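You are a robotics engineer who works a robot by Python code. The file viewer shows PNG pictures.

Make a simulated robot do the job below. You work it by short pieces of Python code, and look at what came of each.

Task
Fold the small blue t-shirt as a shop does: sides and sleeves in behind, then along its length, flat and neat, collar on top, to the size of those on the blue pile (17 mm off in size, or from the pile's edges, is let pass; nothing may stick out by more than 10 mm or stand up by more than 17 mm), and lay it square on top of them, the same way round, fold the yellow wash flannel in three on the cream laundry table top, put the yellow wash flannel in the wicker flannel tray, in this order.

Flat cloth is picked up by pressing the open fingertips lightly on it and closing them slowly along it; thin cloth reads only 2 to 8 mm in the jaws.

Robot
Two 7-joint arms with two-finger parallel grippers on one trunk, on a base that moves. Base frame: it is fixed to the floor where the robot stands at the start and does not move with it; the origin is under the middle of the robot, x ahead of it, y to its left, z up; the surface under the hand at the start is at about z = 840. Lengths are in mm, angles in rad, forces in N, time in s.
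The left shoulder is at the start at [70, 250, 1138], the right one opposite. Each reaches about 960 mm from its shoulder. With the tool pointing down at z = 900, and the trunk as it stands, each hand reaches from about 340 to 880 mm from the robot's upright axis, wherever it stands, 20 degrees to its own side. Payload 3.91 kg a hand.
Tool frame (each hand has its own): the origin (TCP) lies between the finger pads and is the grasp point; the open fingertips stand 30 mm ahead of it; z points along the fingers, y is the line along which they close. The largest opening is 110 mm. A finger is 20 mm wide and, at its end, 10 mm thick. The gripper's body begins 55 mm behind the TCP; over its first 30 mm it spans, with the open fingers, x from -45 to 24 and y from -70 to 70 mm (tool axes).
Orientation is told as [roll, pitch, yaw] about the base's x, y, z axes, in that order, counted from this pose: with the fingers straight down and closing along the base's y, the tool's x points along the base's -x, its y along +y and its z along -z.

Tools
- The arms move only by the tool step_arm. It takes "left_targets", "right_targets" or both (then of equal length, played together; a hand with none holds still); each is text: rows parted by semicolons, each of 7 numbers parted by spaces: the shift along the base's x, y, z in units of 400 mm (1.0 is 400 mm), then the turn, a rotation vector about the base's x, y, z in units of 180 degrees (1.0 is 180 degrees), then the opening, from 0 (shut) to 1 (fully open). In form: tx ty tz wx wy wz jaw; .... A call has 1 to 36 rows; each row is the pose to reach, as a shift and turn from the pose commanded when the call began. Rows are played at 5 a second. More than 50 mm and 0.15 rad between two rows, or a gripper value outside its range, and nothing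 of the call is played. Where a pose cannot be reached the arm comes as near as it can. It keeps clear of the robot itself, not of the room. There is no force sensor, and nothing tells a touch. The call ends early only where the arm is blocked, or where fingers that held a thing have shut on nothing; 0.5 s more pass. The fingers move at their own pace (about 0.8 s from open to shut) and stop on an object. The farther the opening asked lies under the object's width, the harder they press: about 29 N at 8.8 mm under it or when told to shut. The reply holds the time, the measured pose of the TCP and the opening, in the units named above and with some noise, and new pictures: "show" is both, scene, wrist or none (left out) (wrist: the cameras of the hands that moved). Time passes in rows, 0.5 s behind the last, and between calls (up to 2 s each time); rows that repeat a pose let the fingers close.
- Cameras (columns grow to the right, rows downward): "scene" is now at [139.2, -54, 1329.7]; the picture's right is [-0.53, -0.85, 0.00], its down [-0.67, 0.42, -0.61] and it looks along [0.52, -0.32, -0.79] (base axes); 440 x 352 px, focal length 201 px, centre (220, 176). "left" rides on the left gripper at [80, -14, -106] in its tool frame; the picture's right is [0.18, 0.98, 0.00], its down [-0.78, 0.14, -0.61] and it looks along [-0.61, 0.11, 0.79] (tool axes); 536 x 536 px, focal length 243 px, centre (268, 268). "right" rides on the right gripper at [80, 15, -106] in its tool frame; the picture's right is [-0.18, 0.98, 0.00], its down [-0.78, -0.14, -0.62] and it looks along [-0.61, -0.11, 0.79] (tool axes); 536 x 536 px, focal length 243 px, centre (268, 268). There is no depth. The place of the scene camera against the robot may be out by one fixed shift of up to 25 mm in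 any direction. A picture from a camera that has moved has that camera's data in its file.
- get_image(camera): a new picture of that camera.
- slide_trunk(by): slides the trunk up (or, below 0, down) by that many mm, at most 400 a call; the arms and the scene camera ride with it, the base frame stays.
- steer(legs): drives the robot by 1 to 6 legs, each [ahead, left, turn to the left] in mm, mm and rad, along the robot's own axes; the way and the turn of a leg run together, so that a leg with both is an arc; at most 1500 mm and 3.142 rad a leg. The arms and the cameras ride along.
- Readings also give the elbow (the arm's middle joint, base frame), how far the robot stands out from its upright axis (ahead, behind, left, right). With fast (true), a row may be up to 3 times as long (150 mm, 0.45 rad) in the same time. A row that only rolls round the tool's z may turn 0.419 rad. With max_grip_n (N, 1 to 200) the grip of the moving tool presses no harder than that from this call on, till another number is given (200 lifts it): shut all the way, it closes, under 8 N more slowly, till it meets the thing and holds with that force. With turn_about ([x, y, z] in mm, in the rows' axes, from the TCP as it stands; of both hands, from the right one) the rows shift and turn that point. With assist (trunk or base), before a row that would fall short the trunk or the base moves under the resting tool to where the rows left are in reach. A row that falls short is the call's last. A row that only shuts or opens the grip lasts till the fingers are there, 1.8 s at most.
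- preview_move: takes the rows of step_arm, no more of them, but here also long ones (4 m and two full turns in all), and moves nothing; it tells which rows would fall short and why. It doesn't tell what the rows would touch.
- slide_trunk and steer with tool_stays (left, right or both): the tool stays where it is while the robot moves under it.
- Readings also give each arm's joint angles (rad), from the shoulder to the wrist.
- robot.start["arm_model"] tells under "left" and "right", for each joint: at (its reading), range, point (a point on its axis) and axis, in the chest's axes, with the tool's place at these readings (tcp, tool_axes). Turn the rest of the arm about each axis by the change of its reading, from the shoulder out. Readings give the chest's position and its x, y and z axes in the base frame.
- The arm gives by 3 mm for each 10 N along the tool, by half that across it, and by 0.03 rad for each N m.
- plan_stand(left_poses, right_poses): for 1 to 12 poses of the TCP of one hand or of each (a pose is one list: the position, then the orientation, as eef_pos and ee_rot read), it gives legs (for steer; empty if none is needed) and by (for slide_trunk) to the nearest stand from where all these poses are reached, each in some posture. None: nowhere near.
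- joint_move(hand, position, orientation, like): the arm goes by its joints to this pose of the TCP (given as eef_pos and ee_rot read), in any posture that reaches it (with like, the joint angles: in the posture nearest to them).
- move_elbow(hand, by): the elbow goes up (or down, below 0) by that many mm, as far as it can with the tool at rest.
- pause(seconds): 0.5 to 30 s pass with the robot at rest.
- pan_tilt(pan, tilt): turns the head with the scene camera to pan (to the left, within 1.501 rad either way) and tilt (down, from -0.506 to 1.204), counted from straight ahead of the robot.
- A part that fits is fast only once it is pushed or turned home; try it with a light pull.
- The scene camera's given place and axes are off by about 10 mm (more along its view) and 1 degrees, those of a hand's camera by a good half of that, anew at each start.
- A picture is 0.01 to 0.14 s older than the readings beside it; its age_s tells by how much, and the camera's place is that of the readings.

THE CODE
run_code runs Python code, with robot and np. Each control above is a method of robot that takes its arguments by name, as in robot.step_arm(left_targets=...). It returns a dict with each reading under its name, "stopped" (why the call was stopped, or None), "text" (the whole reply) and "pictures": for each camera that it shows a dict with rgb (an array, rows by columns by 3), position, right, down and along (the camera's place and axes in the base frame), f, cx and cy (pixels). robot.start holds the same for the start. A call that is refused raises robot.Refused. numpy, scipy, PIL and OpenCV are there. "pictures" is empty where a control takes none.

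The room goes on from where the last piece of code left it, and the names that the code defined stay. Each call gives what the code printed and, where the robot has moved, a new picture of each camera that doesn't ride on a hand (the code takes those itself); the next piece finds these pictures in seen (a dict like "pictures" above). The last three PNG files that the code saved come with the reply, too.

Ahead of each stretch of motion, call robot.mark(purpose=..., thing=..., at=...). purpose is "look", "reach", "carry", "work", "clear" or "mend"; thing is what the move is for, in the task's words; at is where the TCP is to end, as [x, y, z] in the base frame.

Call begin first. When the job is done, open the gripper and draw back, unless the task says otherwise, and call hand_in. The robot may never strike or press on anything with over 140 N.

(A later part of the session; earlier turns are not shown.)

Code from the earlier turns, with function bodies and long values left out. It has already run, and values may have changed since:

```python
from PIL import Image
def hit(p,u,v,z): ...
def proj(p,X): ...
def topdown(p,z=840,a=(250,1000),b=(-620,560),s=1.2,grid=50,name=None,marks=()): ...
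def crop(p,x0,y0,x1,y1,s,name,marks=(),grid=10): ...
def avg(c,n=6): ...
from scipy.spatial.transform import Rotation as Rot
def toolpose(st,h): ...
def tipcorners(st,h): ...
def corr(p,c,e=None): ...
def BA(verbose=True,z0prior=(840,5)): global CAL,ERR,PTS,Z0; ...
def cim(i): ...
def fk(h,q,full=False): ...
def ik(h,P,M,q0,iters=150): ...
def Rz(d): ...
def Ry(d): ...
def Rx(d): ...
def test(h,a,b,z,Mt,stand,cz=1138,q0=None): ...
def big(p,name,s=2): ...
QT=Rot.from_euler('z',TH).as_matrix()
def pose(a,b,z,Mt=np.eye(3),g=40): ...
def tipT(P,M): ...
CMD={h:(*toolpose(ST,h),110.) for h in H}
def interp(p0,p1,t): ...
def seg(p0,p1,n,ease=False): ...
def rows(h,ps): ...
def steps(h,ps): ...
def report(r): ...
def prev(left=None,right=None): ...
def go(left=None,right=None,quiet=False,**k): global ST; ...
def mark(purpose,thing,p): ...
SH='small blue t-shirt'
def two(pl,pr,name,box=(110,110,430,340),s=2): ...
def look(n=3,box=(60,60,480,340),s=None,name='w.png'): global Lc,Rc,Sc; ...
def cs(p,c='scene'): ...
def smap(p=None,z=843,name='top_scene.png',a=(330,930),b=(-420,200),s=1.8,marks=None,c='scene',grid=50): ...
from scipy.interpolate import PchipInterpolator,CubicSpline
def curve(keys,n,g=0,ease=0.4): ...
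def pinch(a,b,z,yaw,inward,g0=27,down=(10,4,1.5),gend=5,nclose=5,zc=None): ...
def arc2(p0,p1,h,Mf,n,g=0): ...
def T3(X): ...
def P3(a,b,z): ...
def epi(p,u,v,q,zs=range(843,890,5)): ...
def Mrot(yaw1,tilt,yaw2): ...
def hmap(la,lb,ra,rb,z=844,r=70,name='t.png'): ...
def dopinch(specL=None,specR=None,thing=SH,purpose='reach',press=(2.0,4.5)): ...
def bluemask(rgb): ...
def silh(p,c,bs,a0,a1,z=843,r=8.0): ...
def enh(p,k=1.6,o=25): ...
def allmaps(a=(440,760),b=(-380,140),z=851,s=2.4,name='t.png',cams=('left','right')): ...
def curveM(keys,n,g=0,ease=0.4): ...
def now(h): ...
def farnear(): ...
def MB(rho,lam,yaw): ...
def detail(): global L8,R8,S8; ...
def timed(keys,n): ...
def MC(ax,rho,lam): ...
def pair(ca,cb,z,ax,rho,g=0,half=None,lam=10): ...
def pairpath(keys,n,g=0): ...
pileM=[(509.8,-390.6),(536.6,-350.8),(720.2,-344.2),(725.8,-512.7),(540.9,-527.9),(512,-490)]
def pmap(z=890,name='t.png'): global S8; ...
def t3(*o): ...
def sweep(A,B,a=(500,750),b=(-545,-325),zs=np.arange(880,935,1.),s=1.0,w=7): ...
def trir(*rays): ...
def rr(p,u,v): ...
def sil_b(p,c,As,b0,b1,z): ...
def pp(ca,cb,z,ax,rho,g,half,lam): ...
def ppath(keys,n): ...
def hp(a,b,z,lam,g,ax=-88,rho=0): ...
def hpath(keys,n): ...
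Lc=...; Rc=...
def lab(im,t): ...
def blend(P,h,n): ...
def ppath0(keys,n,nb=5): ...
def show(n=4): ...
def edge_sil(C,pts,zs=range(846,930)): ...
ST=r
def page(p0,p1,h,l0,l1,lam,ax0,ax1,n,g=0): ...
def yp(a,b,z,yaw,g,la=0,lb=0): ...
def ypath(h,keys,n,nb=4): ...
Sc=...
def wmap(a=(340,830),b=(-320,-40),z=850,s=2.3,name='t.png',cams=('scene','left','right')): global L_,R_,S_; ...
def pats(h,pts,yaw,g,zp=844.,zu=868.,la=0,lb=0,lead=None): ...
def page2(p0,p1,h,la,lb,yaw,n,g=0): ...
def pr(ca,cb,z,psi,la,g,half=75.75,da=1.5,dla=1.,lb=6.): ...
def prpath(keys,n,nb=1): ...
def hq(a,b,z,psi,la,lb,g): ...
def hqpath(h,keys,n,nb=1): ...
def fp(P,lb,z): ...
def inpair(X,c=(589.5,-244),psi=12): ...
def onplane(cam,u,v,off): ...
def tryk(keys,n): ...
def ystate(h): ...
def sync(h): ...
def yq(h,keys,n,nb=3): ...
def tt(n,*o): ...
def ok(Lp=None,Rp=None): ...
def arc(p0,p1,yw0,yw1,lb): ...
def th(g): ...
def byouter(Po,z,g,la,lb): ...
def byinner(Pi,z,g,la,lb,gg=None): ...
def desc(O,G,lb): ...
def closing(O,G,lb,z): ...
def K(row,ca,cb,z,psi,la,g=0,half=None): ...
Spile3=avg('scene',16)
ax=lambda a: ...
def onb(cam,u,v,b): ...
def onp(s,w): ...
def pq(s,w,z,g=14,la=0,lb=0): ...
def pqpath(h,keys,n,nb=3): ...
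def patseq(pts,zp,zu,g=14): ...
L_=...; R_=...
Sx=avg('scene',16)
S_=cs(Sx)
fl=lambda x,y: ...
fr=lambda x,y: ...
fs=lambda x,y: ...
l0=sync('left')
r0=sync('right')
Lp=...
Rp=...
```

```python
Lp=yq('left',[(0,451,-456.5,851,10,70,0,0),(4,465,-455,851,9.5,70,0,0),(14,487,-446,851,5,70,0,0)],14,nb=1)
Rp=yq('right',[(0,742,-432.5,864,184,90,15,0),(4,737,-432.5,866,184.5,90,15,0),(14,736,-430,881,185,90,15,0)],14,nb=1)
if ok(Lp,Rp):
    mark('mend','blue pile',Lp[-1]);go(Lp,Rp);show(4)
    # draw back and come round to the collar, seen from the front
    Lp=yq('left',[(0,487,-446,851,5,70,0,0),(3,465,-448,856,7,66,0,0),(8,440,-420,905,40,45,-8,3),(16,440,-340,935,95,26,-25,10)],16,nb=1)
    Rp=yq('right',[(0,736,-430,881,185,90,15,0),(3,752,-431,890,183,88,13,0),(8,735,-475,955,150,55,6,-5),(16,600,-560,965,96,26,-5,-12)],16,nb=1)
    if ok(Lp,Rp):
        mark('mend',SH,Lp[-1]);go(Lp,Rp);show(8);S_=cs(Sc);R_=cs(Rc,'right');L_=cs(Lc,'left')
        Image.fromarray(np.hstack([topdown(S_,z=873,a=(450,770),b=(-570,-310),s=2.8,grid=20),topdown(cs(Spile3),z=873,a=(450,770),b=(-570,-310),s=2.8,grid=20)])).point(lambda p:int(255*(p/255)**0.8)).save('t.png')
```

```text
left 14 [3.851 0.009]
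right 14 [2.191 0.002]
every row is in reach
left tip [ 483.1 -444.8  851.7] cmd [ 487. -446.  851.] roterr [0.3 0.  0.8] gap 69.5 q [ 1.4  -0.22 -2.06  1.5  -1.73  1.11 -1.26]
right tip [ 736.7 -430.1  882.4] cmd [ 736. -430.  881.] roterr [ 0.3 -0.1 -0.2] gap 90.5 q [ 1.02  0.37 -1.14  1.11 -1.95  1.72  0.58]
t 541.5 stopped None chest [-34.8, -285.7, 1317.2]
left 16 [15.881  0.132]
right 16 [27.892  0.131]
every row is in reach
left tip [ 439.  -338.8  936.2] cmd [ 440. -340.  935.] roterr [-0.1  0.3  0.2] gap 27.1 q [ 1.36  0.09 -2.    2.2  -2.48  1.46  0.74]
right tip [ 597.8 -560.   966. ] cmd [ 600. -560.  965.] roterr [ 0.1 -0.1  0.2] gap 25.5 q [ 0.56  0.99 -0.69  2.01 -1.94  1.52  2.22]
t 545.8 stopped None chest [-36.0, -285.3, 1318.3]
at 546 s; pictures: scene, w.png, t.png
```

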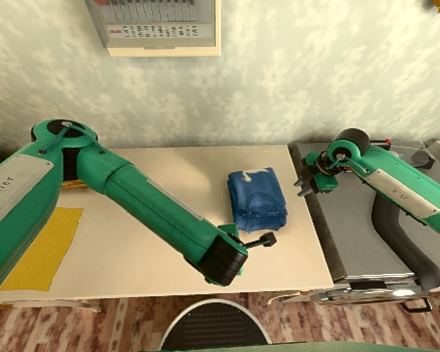

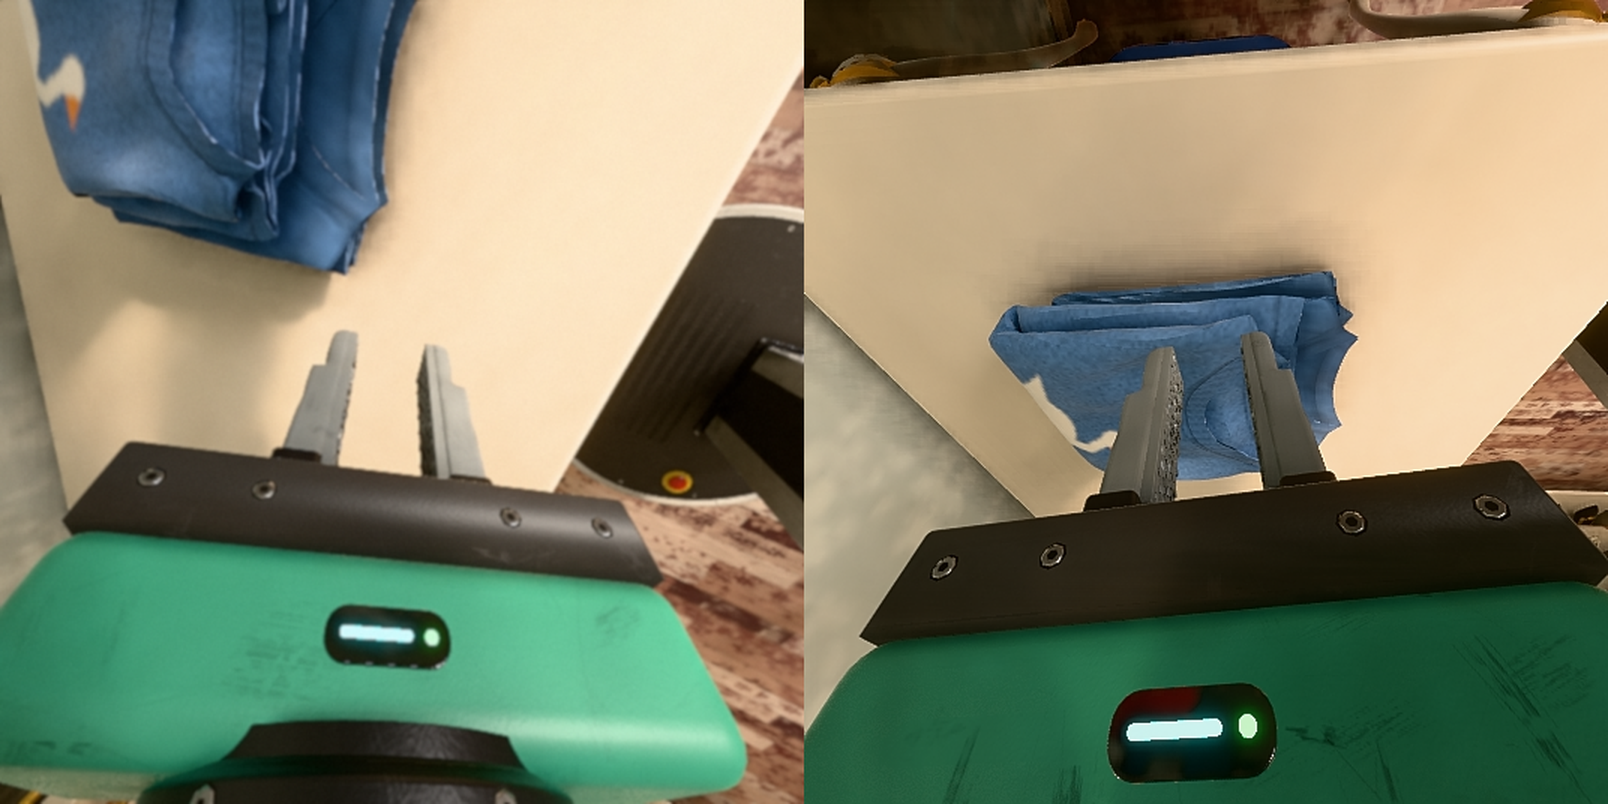

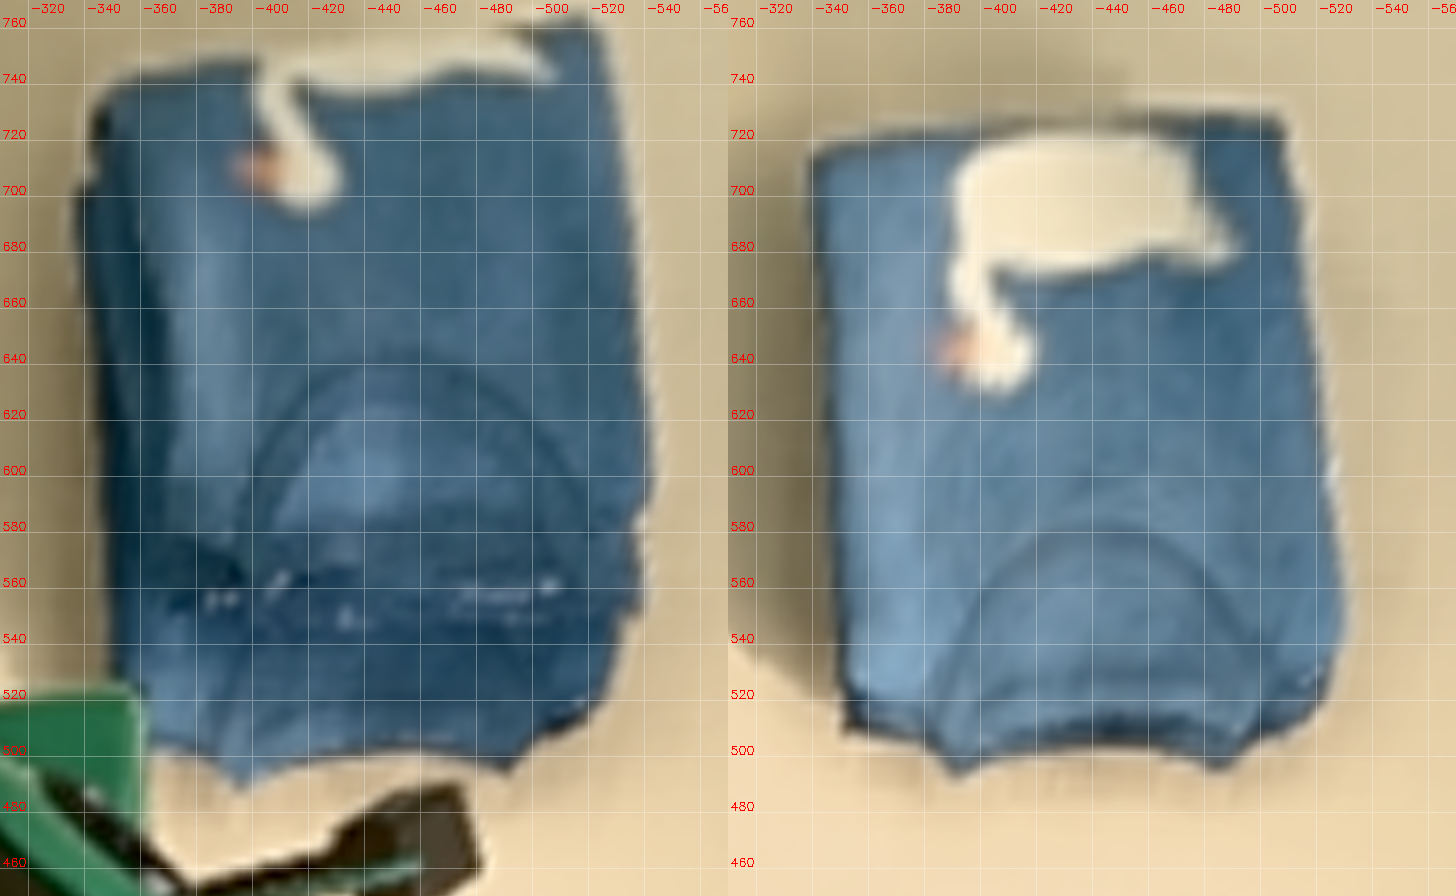

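```python
Image.fromarray(Lc['rgb']).crop((10,0,290,195)).resize((1540,1073),Image.LANCZOS).point(lambda p:int(255*(p/255)**0.65)).save('l.png')
Image.fromarray(Rc['rgb']).crop((110,170,390,330)).resize((1540,880),Image.LANCZOS).point(lambda p:int(255*(p/255)**0.7)).save('z.png')
Sx=avg('scene',16);S_=cs(Sx)
Image.fromarray(Sx['rgb']).crop((220,160,300,240)).resize((1040,1040),Image.LANCZOS).point(lambda p:int(255*(p/255)**0.6)).save('s.png')
print(T3(L_['position']),T3(R_['position']))
```

```text
[ 391.1 -397.1 1078.2] [ 586.  -661.3 1072.3]
at 546 s; pictures: l.png, z.png, s.png
```

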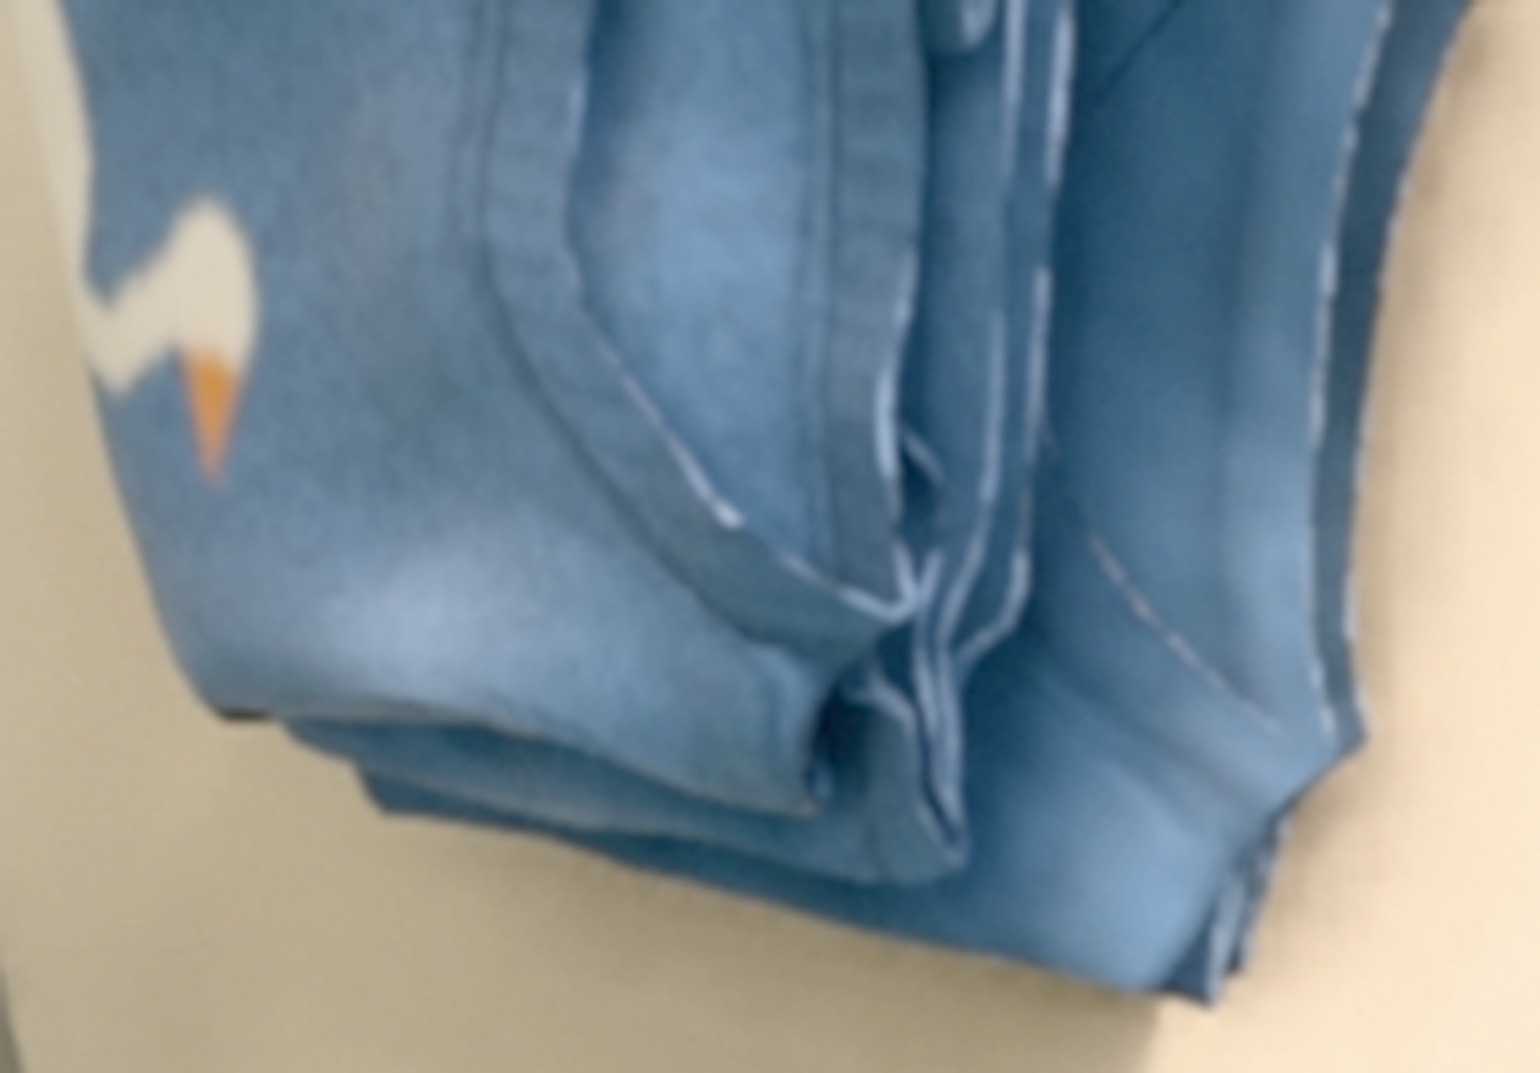

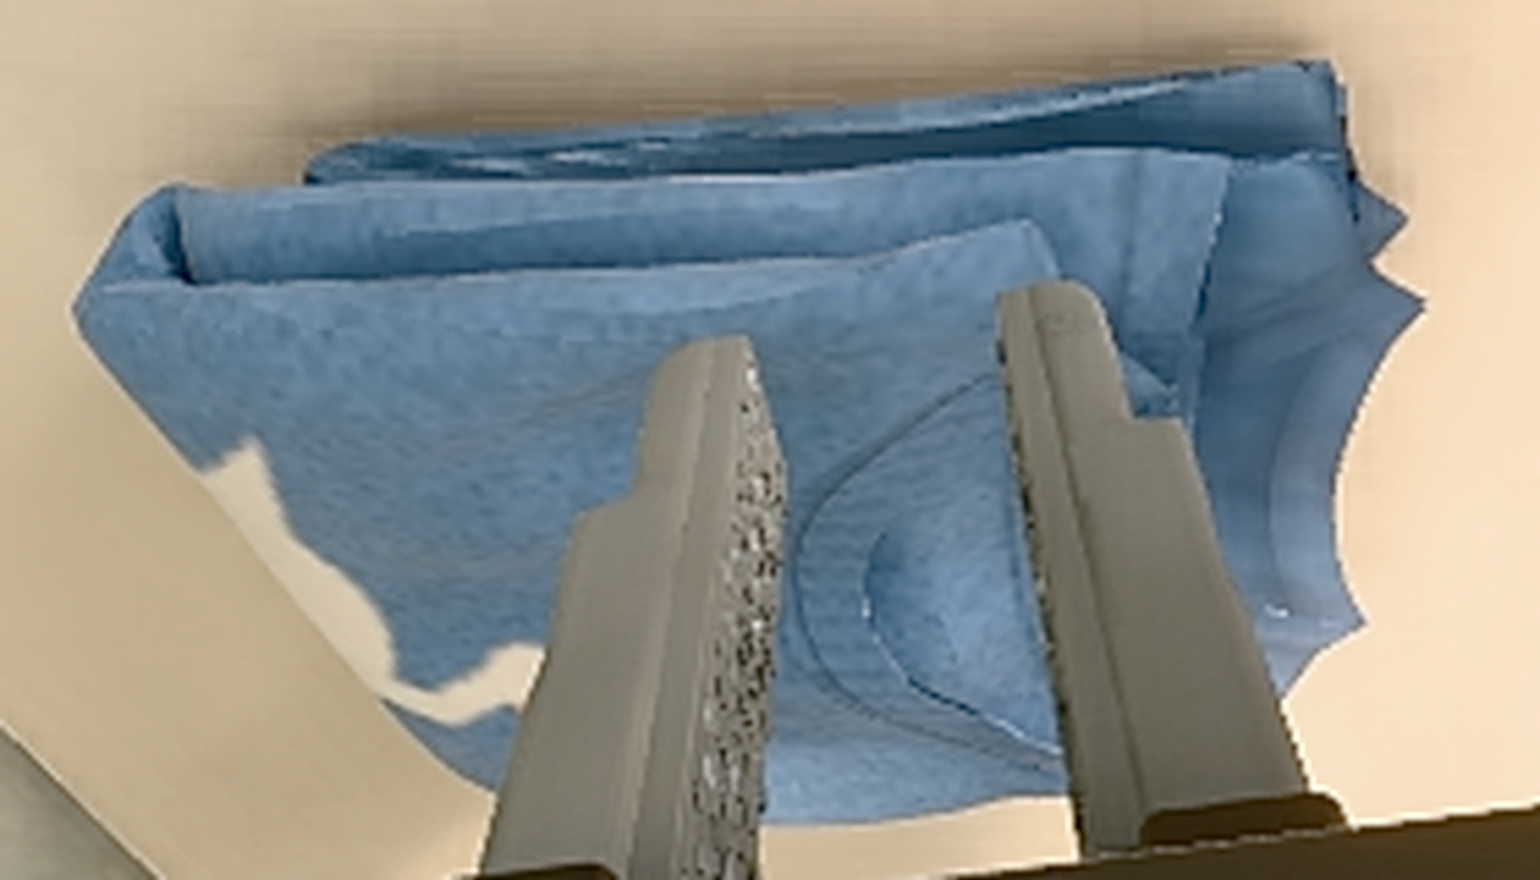

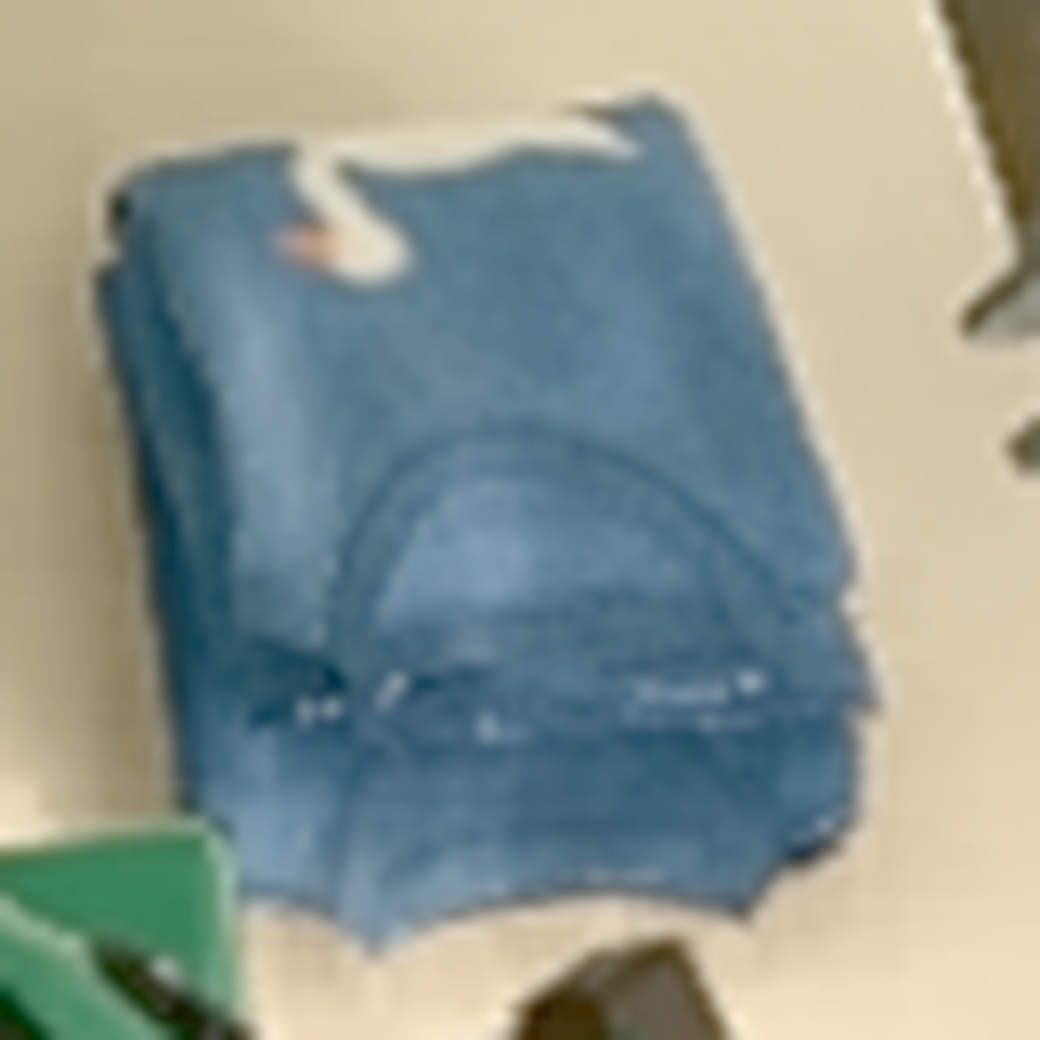

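```python
print(sync('left'),sync('right'))
show(4)
```

```text
[ 440. -340.  935.] [ 600. -560.  965.]
at 546 s; pictures: w.png
```

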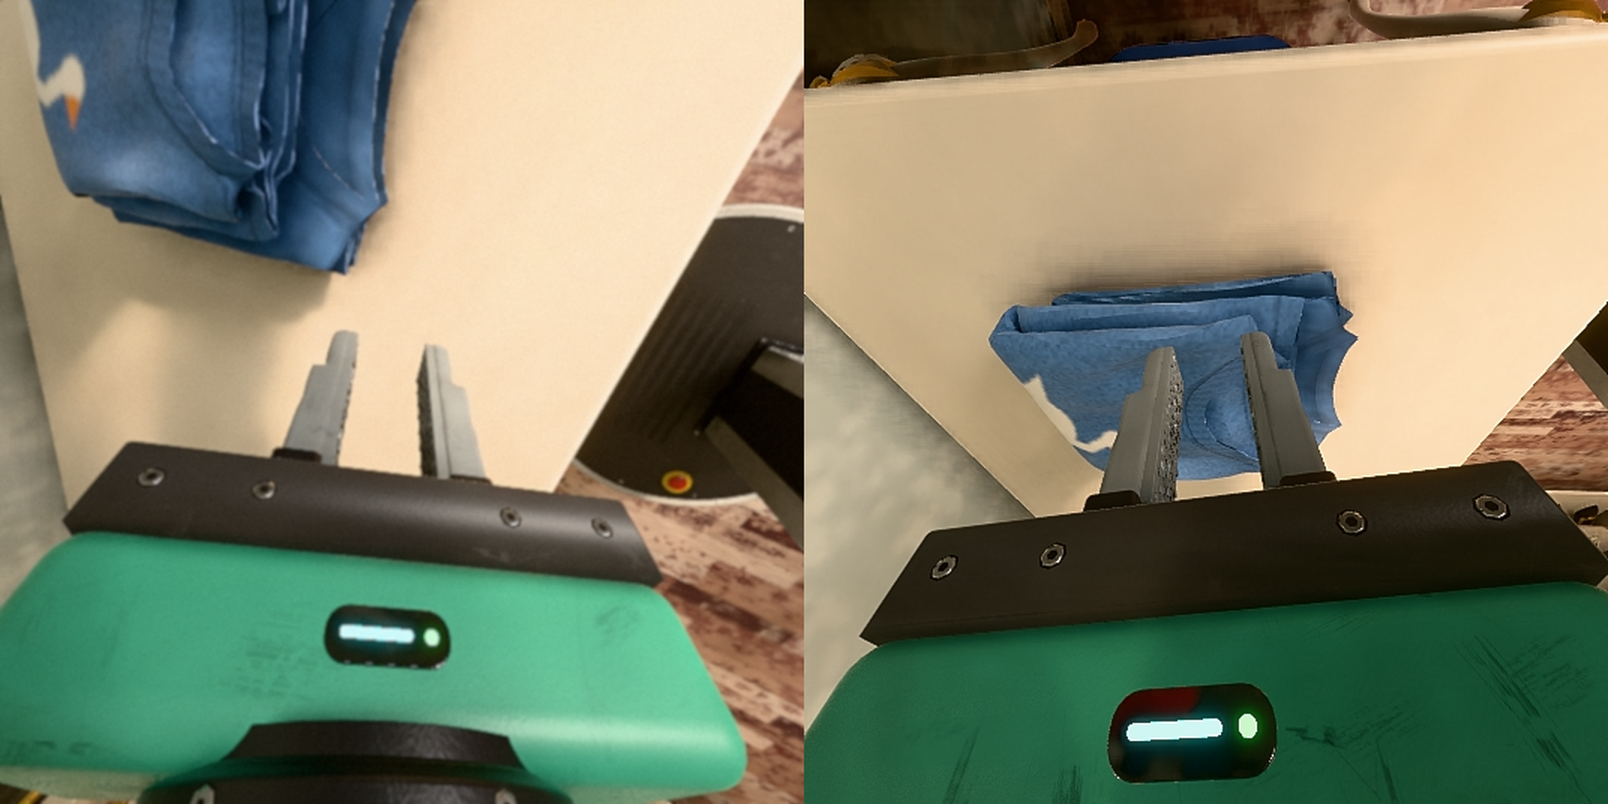

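```python
look(8)
Image.fromarray(crop(Lc,20,0,290,200,5,None,grid=0)).save('a.png')
Image.fromarray(crop(Rc,110,165,380,330,5,None,grid=0)).save('b.png')
wmap(a=(460,790),b=(-580,-300),z=895,s=1.9,name='t.png')
```

```text
at 546 s; pictures: a.png, b.png, t.png
```

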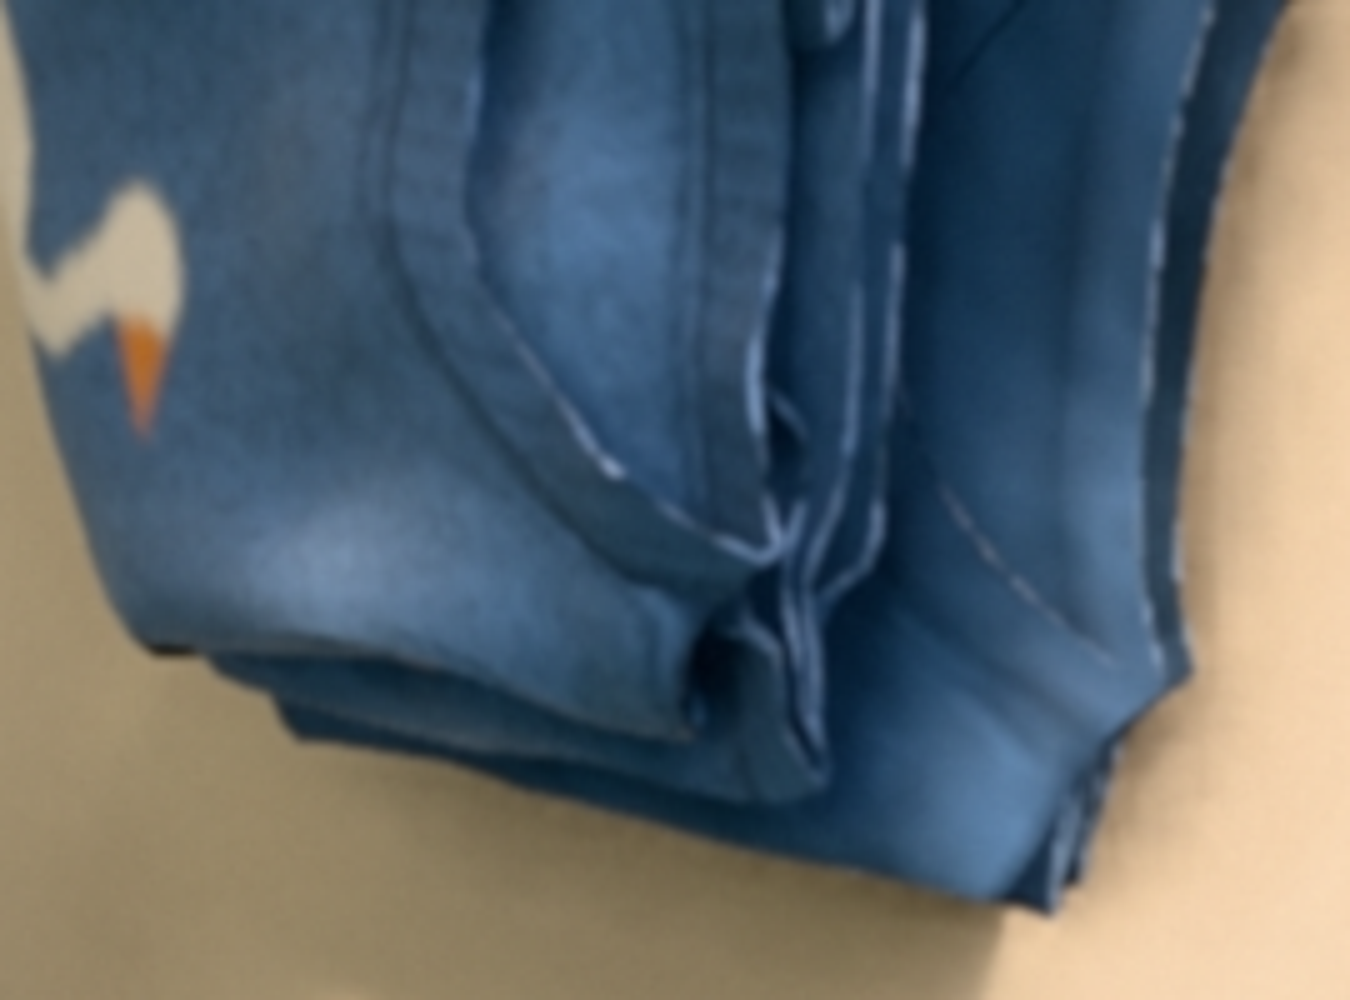

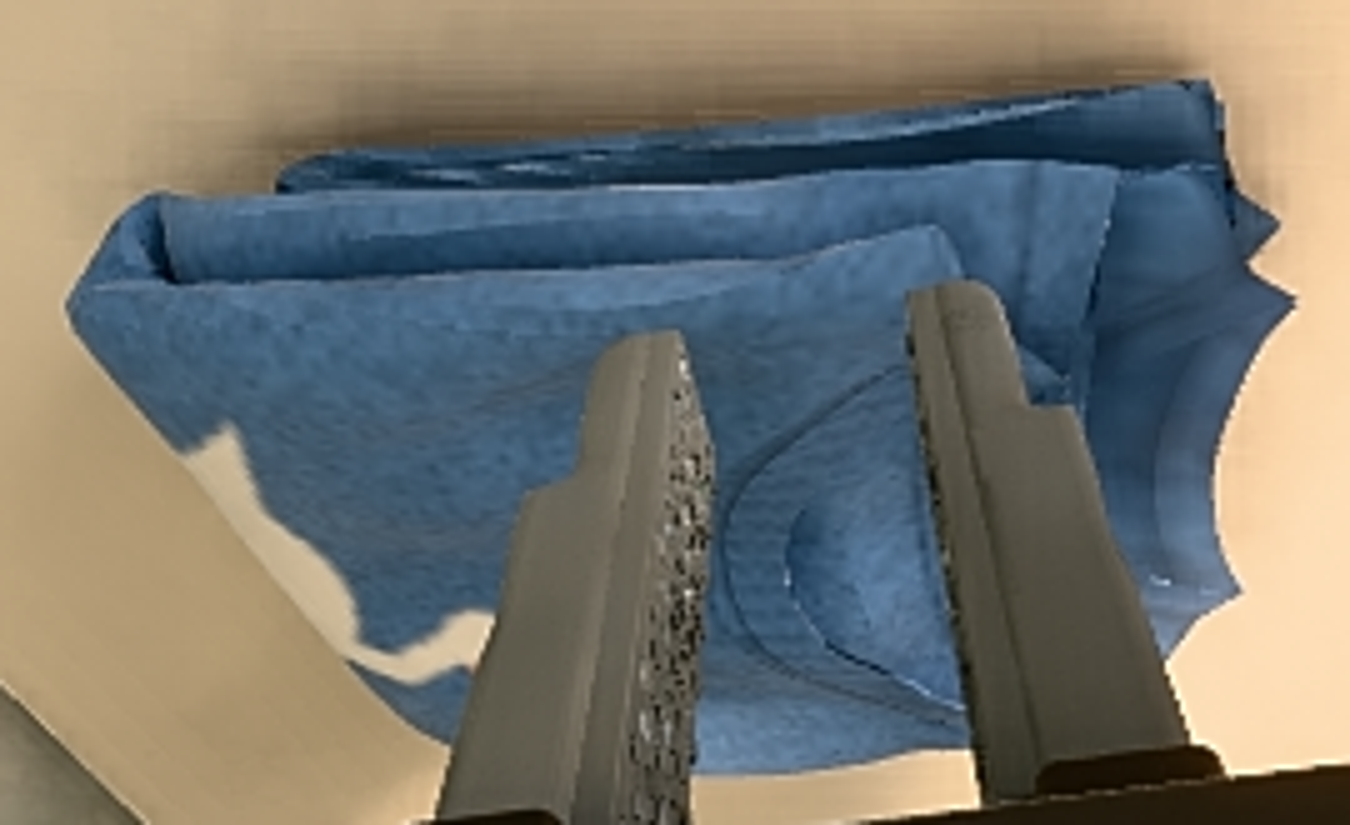

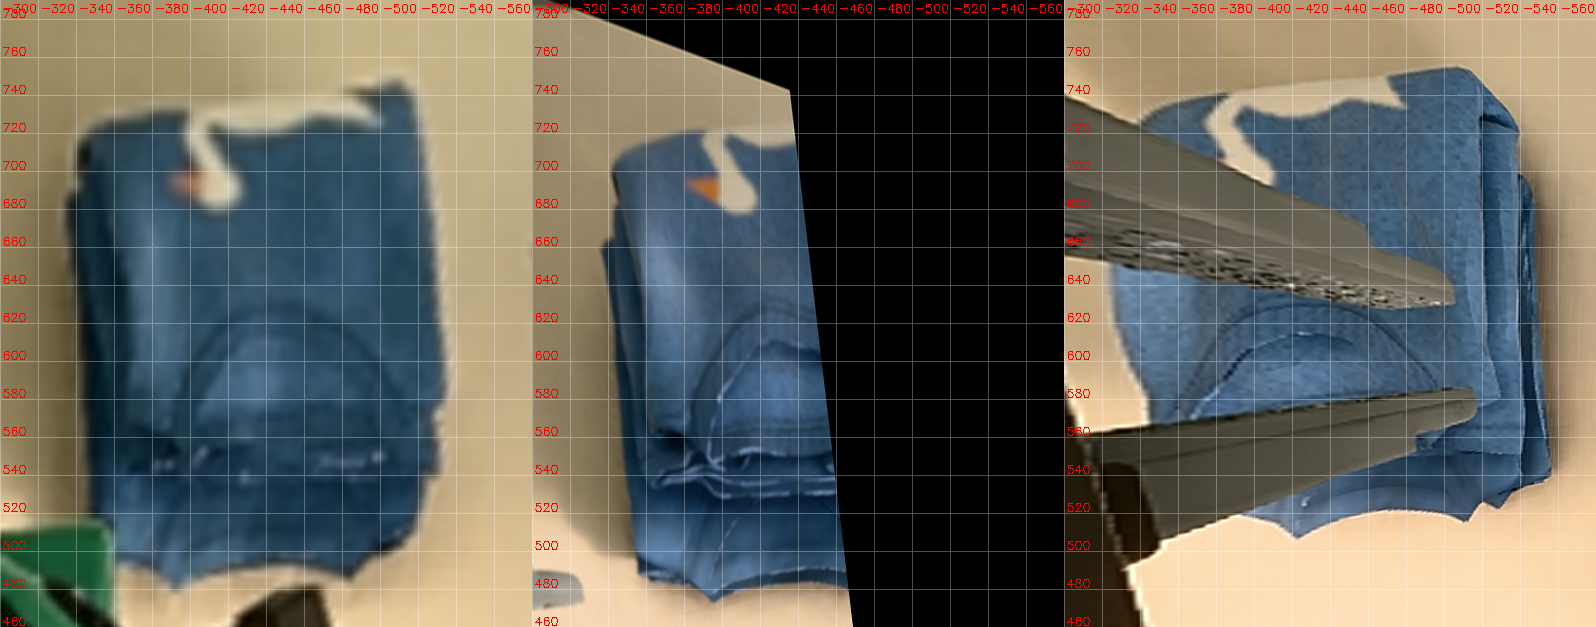

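```python
L0,R0c=cs(Lc,'left'),cs(Rc,'right');S0=cs(Sc)
def lp(a,b,z,psi,la,g,lb=0):
    "pose from the lower finger's inner tip corner"
    y=Rz(psi)@Ry(la)@Rx(-lb)@np.array([1,0,0.])
    c=np.array([a,b,z])+y*g/2
    return hq(*c,psi,la,lb,g)
def lpath(h,keys,n,nb=1):
    K_=np.array(keys,float);f=PchipInterpolator(K_[:,0],K_[:,1:],axis=0)
    V=f(np.arange(0,n+1));V[:,3]=0.4*V[:,3]+0.6*np.interp(np.arange(n+1),K_[:,0],K_[:,4])
    return blend([lp(*v) for v in V],h,nb)
print(Ry(-45)@np.array([1,0,0.]))
for psi,la in [(30,-45),(35,-45),(35,-50),(40,-45),(30,-40)]:
    Rp=[lp(545,-528,903,psi,la,26),lp(575,-510,895,psi,la,26),lp(575,-510,910,psi,la,0),lp(525,-505,895,psi,la,0),lp(500,-520,892,psi,la,20)]
    print(psi,la);r=robot.preview_move(right_targets=rows('right',Rp));print(r['text'][:400])
Lp=[lp(535,-372,905,-25,-45,26),lp(570,-385,902,-25,-45,26),lp(520,-380,895,-25,-45,0),lp(495,-368,892,-25,-45,20)]
print(robot.preview_move(left_targets=rows('left',Lp))['text'])
```

```text
[0.70710678 0.         0.70710678]
30 -45
every row is in reach
35 -45
every row is in reach
35 -50
every row is in reach
40 -45
every row is in reach
30 -40
every row is in reach
every row is in reach
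at 546 s; pictures: scene
```

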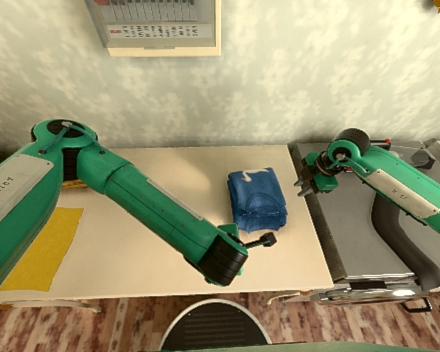

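```python
def slerp_path(h,target,n,lift=0):
    P0,M0,g0=CMD[h];t0=tipT(P0,M0);P1,M1,g1=target;t1=tipT(P1,M1);w=Rot.from_matrix(M1@M0.T).as_rotvec();out=[]
    for i in range(1,n+1):
        u=i/n;s=u*u*(3-2*u);sr=0.7*u+0.3*s
        M=Rot.from_rotvec(sr*w).as_matrix()@M0;t=t0+(t1-t0)*s+np.array([0,0,lift*np.sin(np.pi*u)])
        out.append((QT@t-30*M[:,2],M,g0+(g1-g0)*min(1,1.5*u)))
    return out
Lp=slerp_path('left',lp(532,-370,907,-25,-45,26),9,4);Rp=slerp_path('right',lp(543,-529,904,30,-45,26),9,10)
for p in Rp: print(tipT(p[0],p[1]).round())
if ok(Lp,Rp):
    mark('mend',SH,Lp[-1]);go(Lp,Rp)
    look(6)
    Image.fromarray(np.hstack([crop(Lc,110,90,370,330,3,None,grid=0),crop(Rc,150,90,410,330,3,None,grid=0)])).save('w.png')
```

```text
[ 598. -559.  967.]
[ 594. -556.  965.]
[ 587. -551.  960.]
[ 580. -545.  953.]
[ 571. -539.  945.]
[ 564. -534.  935.]
[ 557. -529.  926.]
[ 553. -526.  918.]
[ 551. -524.  913.]
left 9 [17.036  0.071]
right 9 [15.144  0.099]
every row is in reach
left tip [ 538.4 -372.7  917.6] cmd [ 540.3 -373.9  916.2] roterr [0.3 0.3 0.2] gap 27.1 q [ 1.46  0.02 -2.2   2.01 -2.79  1.29  0.46]
right tip [ 548.9 -523.2  914.1] cmd [ 551.  -524.4  913.2] roterr [0.2 0.1 0.2] gap 25.5 q [ 0.01  1.15 -0.65  2.27 -2.74  0.71  2.17]
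t 548.6 stopped None chest [-36.8, -285.4, 1317.3]
at 549 s; pictures: scene, w.png
```

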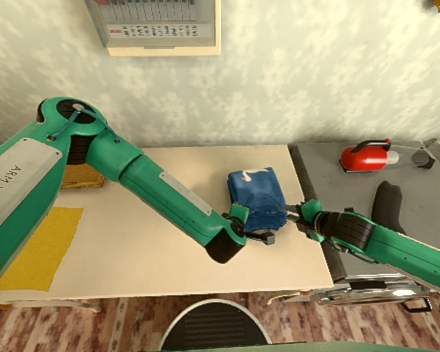

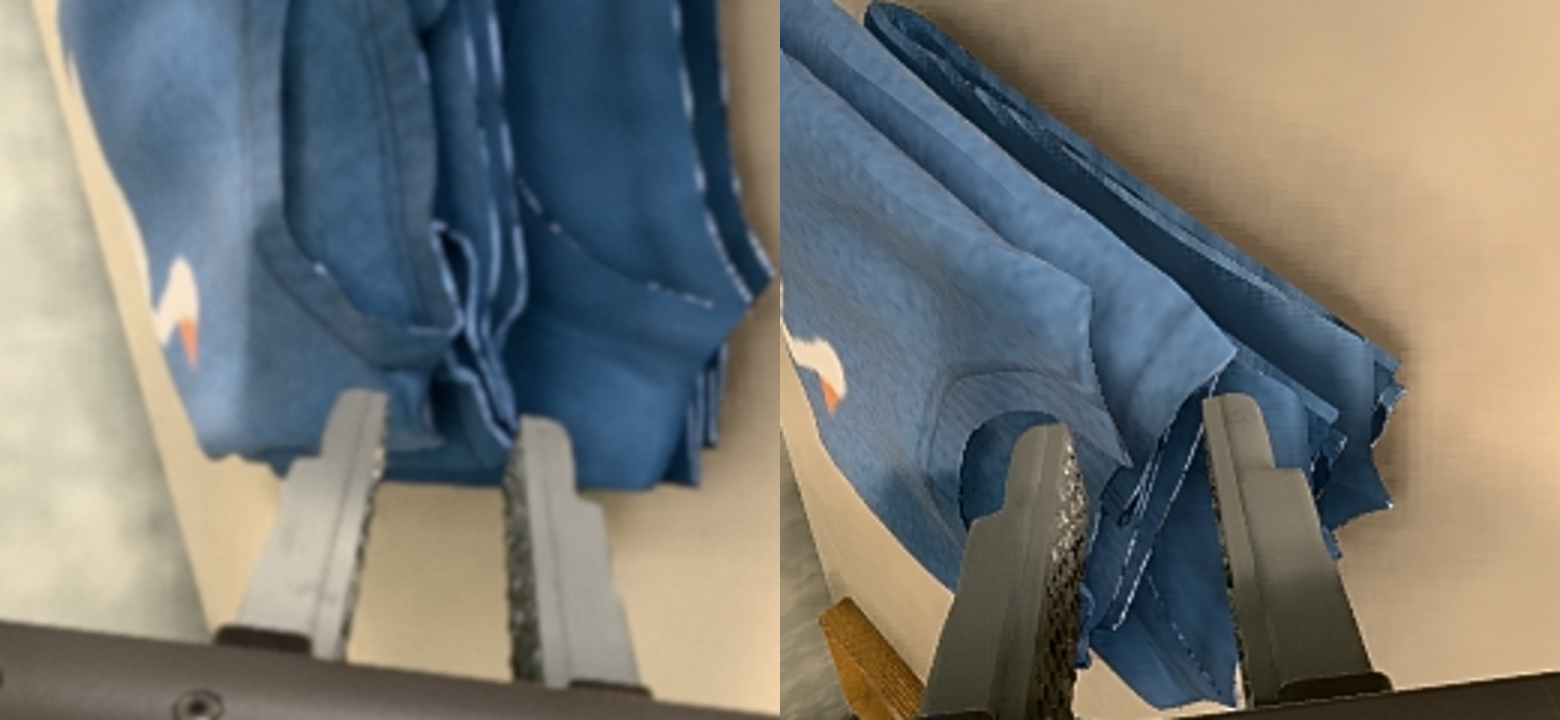

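```python
L1,R1=cs(Lc,'left'),cs(Rc,'right')
tt('Lneck',(L0,176,110.4),(L1,264,198.3));tt('Lsh',(L0,158.4,147.4),(L1,257,236.7));tt('Lnotch',(L0,160,125),(L1,254,216));tt('Lhem',(L0,185,155),(L1,281,238.3));tt('Lhemtop',(L0,168,125),(L1,260,211.7))
tt('Rsh',(R0c,297.4,210.4),(R1,253.7,186.7));tt('Rneck',(R0c,322.4,242),(R1,267,245.3));tt('Rhem',(R0c,333.6,199.4),(R1,302,206.7))
def corners(h,p=None):
    P,M=toolpose(ST,h) if p is None else p[:2];g=ST[h+'_finger_gap'] if p is None else p[2]
    return {(s,w):P+30*M[:,2]+s*g/2*M[:,1]+w*10*M[:,0] for s in(1,-1) for w in (1,-1)}
for h,C in (('left',L1),('right',R1)):
    for k,X in corners(h).items(): print(h,k,T3(X).round(1),proj(C,X).round(1))
Image.fromarray(crop(Lc,200,130,330,280,7,None,marks=[proj(L1,X) for X in corners('left').values()])).save('a.png')
Image.fromarray(crop(Rc,200,160,350,310,7,None,marks=[proj(R1,X) for X in corners('right').values()])).save('b.png')
```

```text
Lneck [ 536.5 -395.5  908.4] [1.5, 1.5]
Lsh [ 565.4 -363.4  892.9] [1.6, 1.6]
Lnotch [ 558.7 -381.7  899.2] [1.4, 1.4]
Lhem [ 535.7 -365.7  895.8] [2.2, 2.2]
Lhemtop [ 553.9 -383.9  896.5] [2.2, 2.2]
Rsh [ 581.2 -533.3  900.2] [0.3, 0.3]
Rneck [ 557.1 -498.2  901.8] [0.8, 0.8]
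Rhem [ 550.3 -536.3  889.2] [0.5, 0.5]
left (1, 1) [ 525.5 -378.   908.1] [281.4 227.9]
left (1, -1) [ 533.7 -359.7  907.9] [275.2 253.1]
left (-1, 1) [ 543.2 -385.7  927.2] [239.1 221. ]
left (-1, -1) [ 551.4 -367.4  927. ] [236.  247.1]
right (1, 1) [ 546.3 -536.5  905.2] [289.4 223. ]
right (1, -1) [ 536.  -519.3  905. ] [293.5 251.6]
right (-1, 1) [ 561.7 -527.1  923.2] [246.  230.2]
right (-1, -1) [ 551.4 -509.9  923. ] [253.4 257.8]
at 549 s; pictures: a.png, b.png
```

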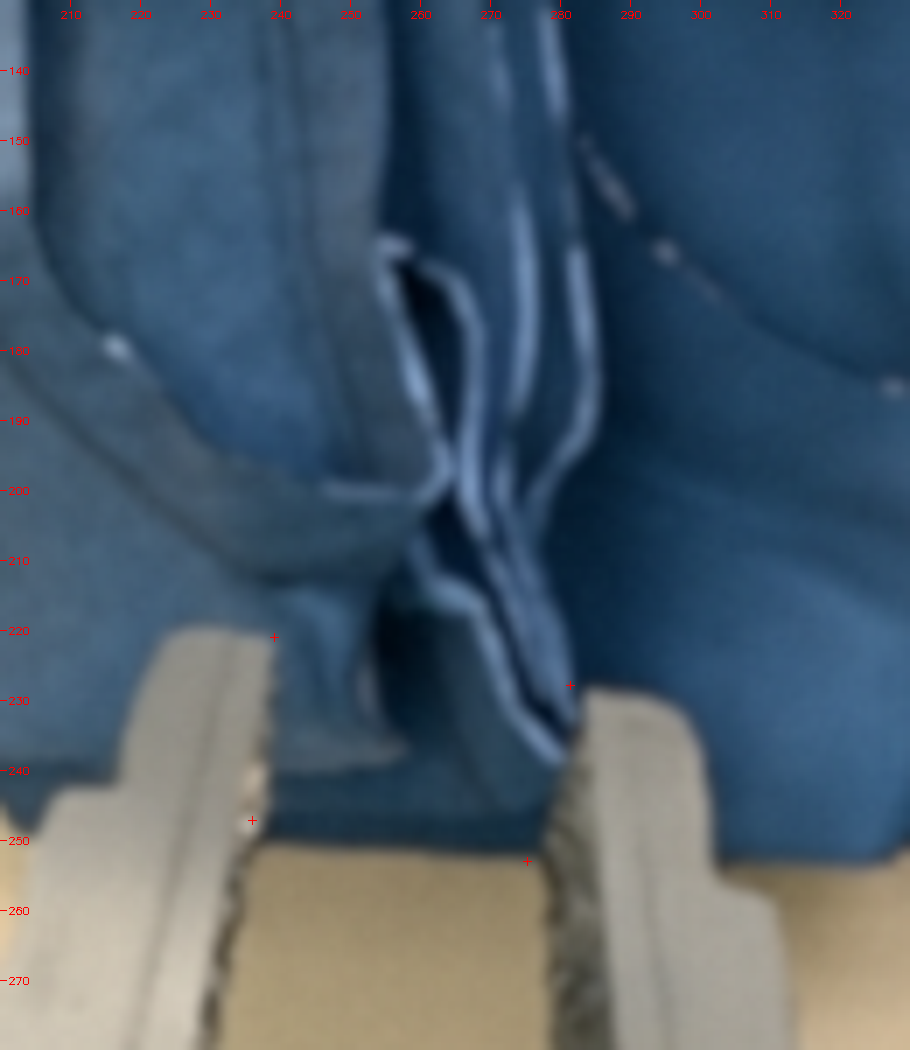

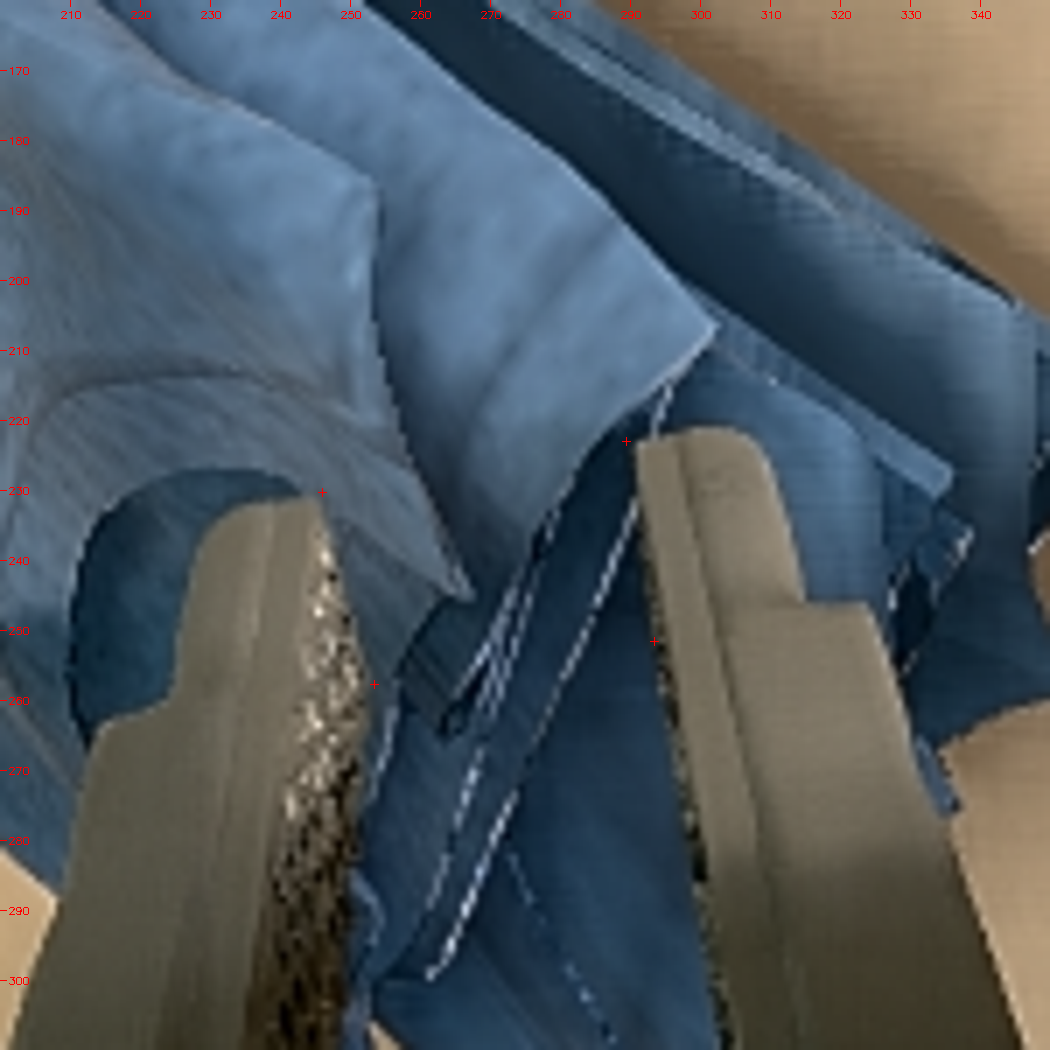

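```python
Lp=slerp_path('left',lp(548,-375,906,-25,-45,26),3);Rp=slerp_path('right',lp(558,-522,899,30,-45,26),3)
if ok(Lp,Rp):
    mark('mend',SH,Lp[-1]);go(Lp,Rp)
    look(8,name='w.png')
    L2,R2=cs(Lc,'left'),cs(Rc,'right')
    Image.fromarray(crop(Lc,200,130,350,280,7,None)).save('a.png')
    Image.fromarray(crop(Rc,200,160,350,310,7,None)).save('b.png')
```

```text
left 3 [8.085 0.   ]
right 3 [8.326 0.   ]
every row is in reach
left tip [ 555.1 -377.6  916.2] cmd [ 556.3 -378.9  915.2] roterr [0.3 0.3 0.2] gap 27.1 q [ 1.47  0.02 -2.2   1.96 -2.78  1.25  0.44]
right tip [ 564.2 -516.7  909.2] cmd [ 566.  -517.4  908.2] roterr [0.2 0.2 0.2] gap 25.5 q [ 0.06  1.1  -0.67  2.23 -2.7   0.74  2.13]
t 549.6 stopped None chest [-36.6, -285.5, 1317.3]
at 550 s; pictures: scene, w.png, a.png, b.png
```

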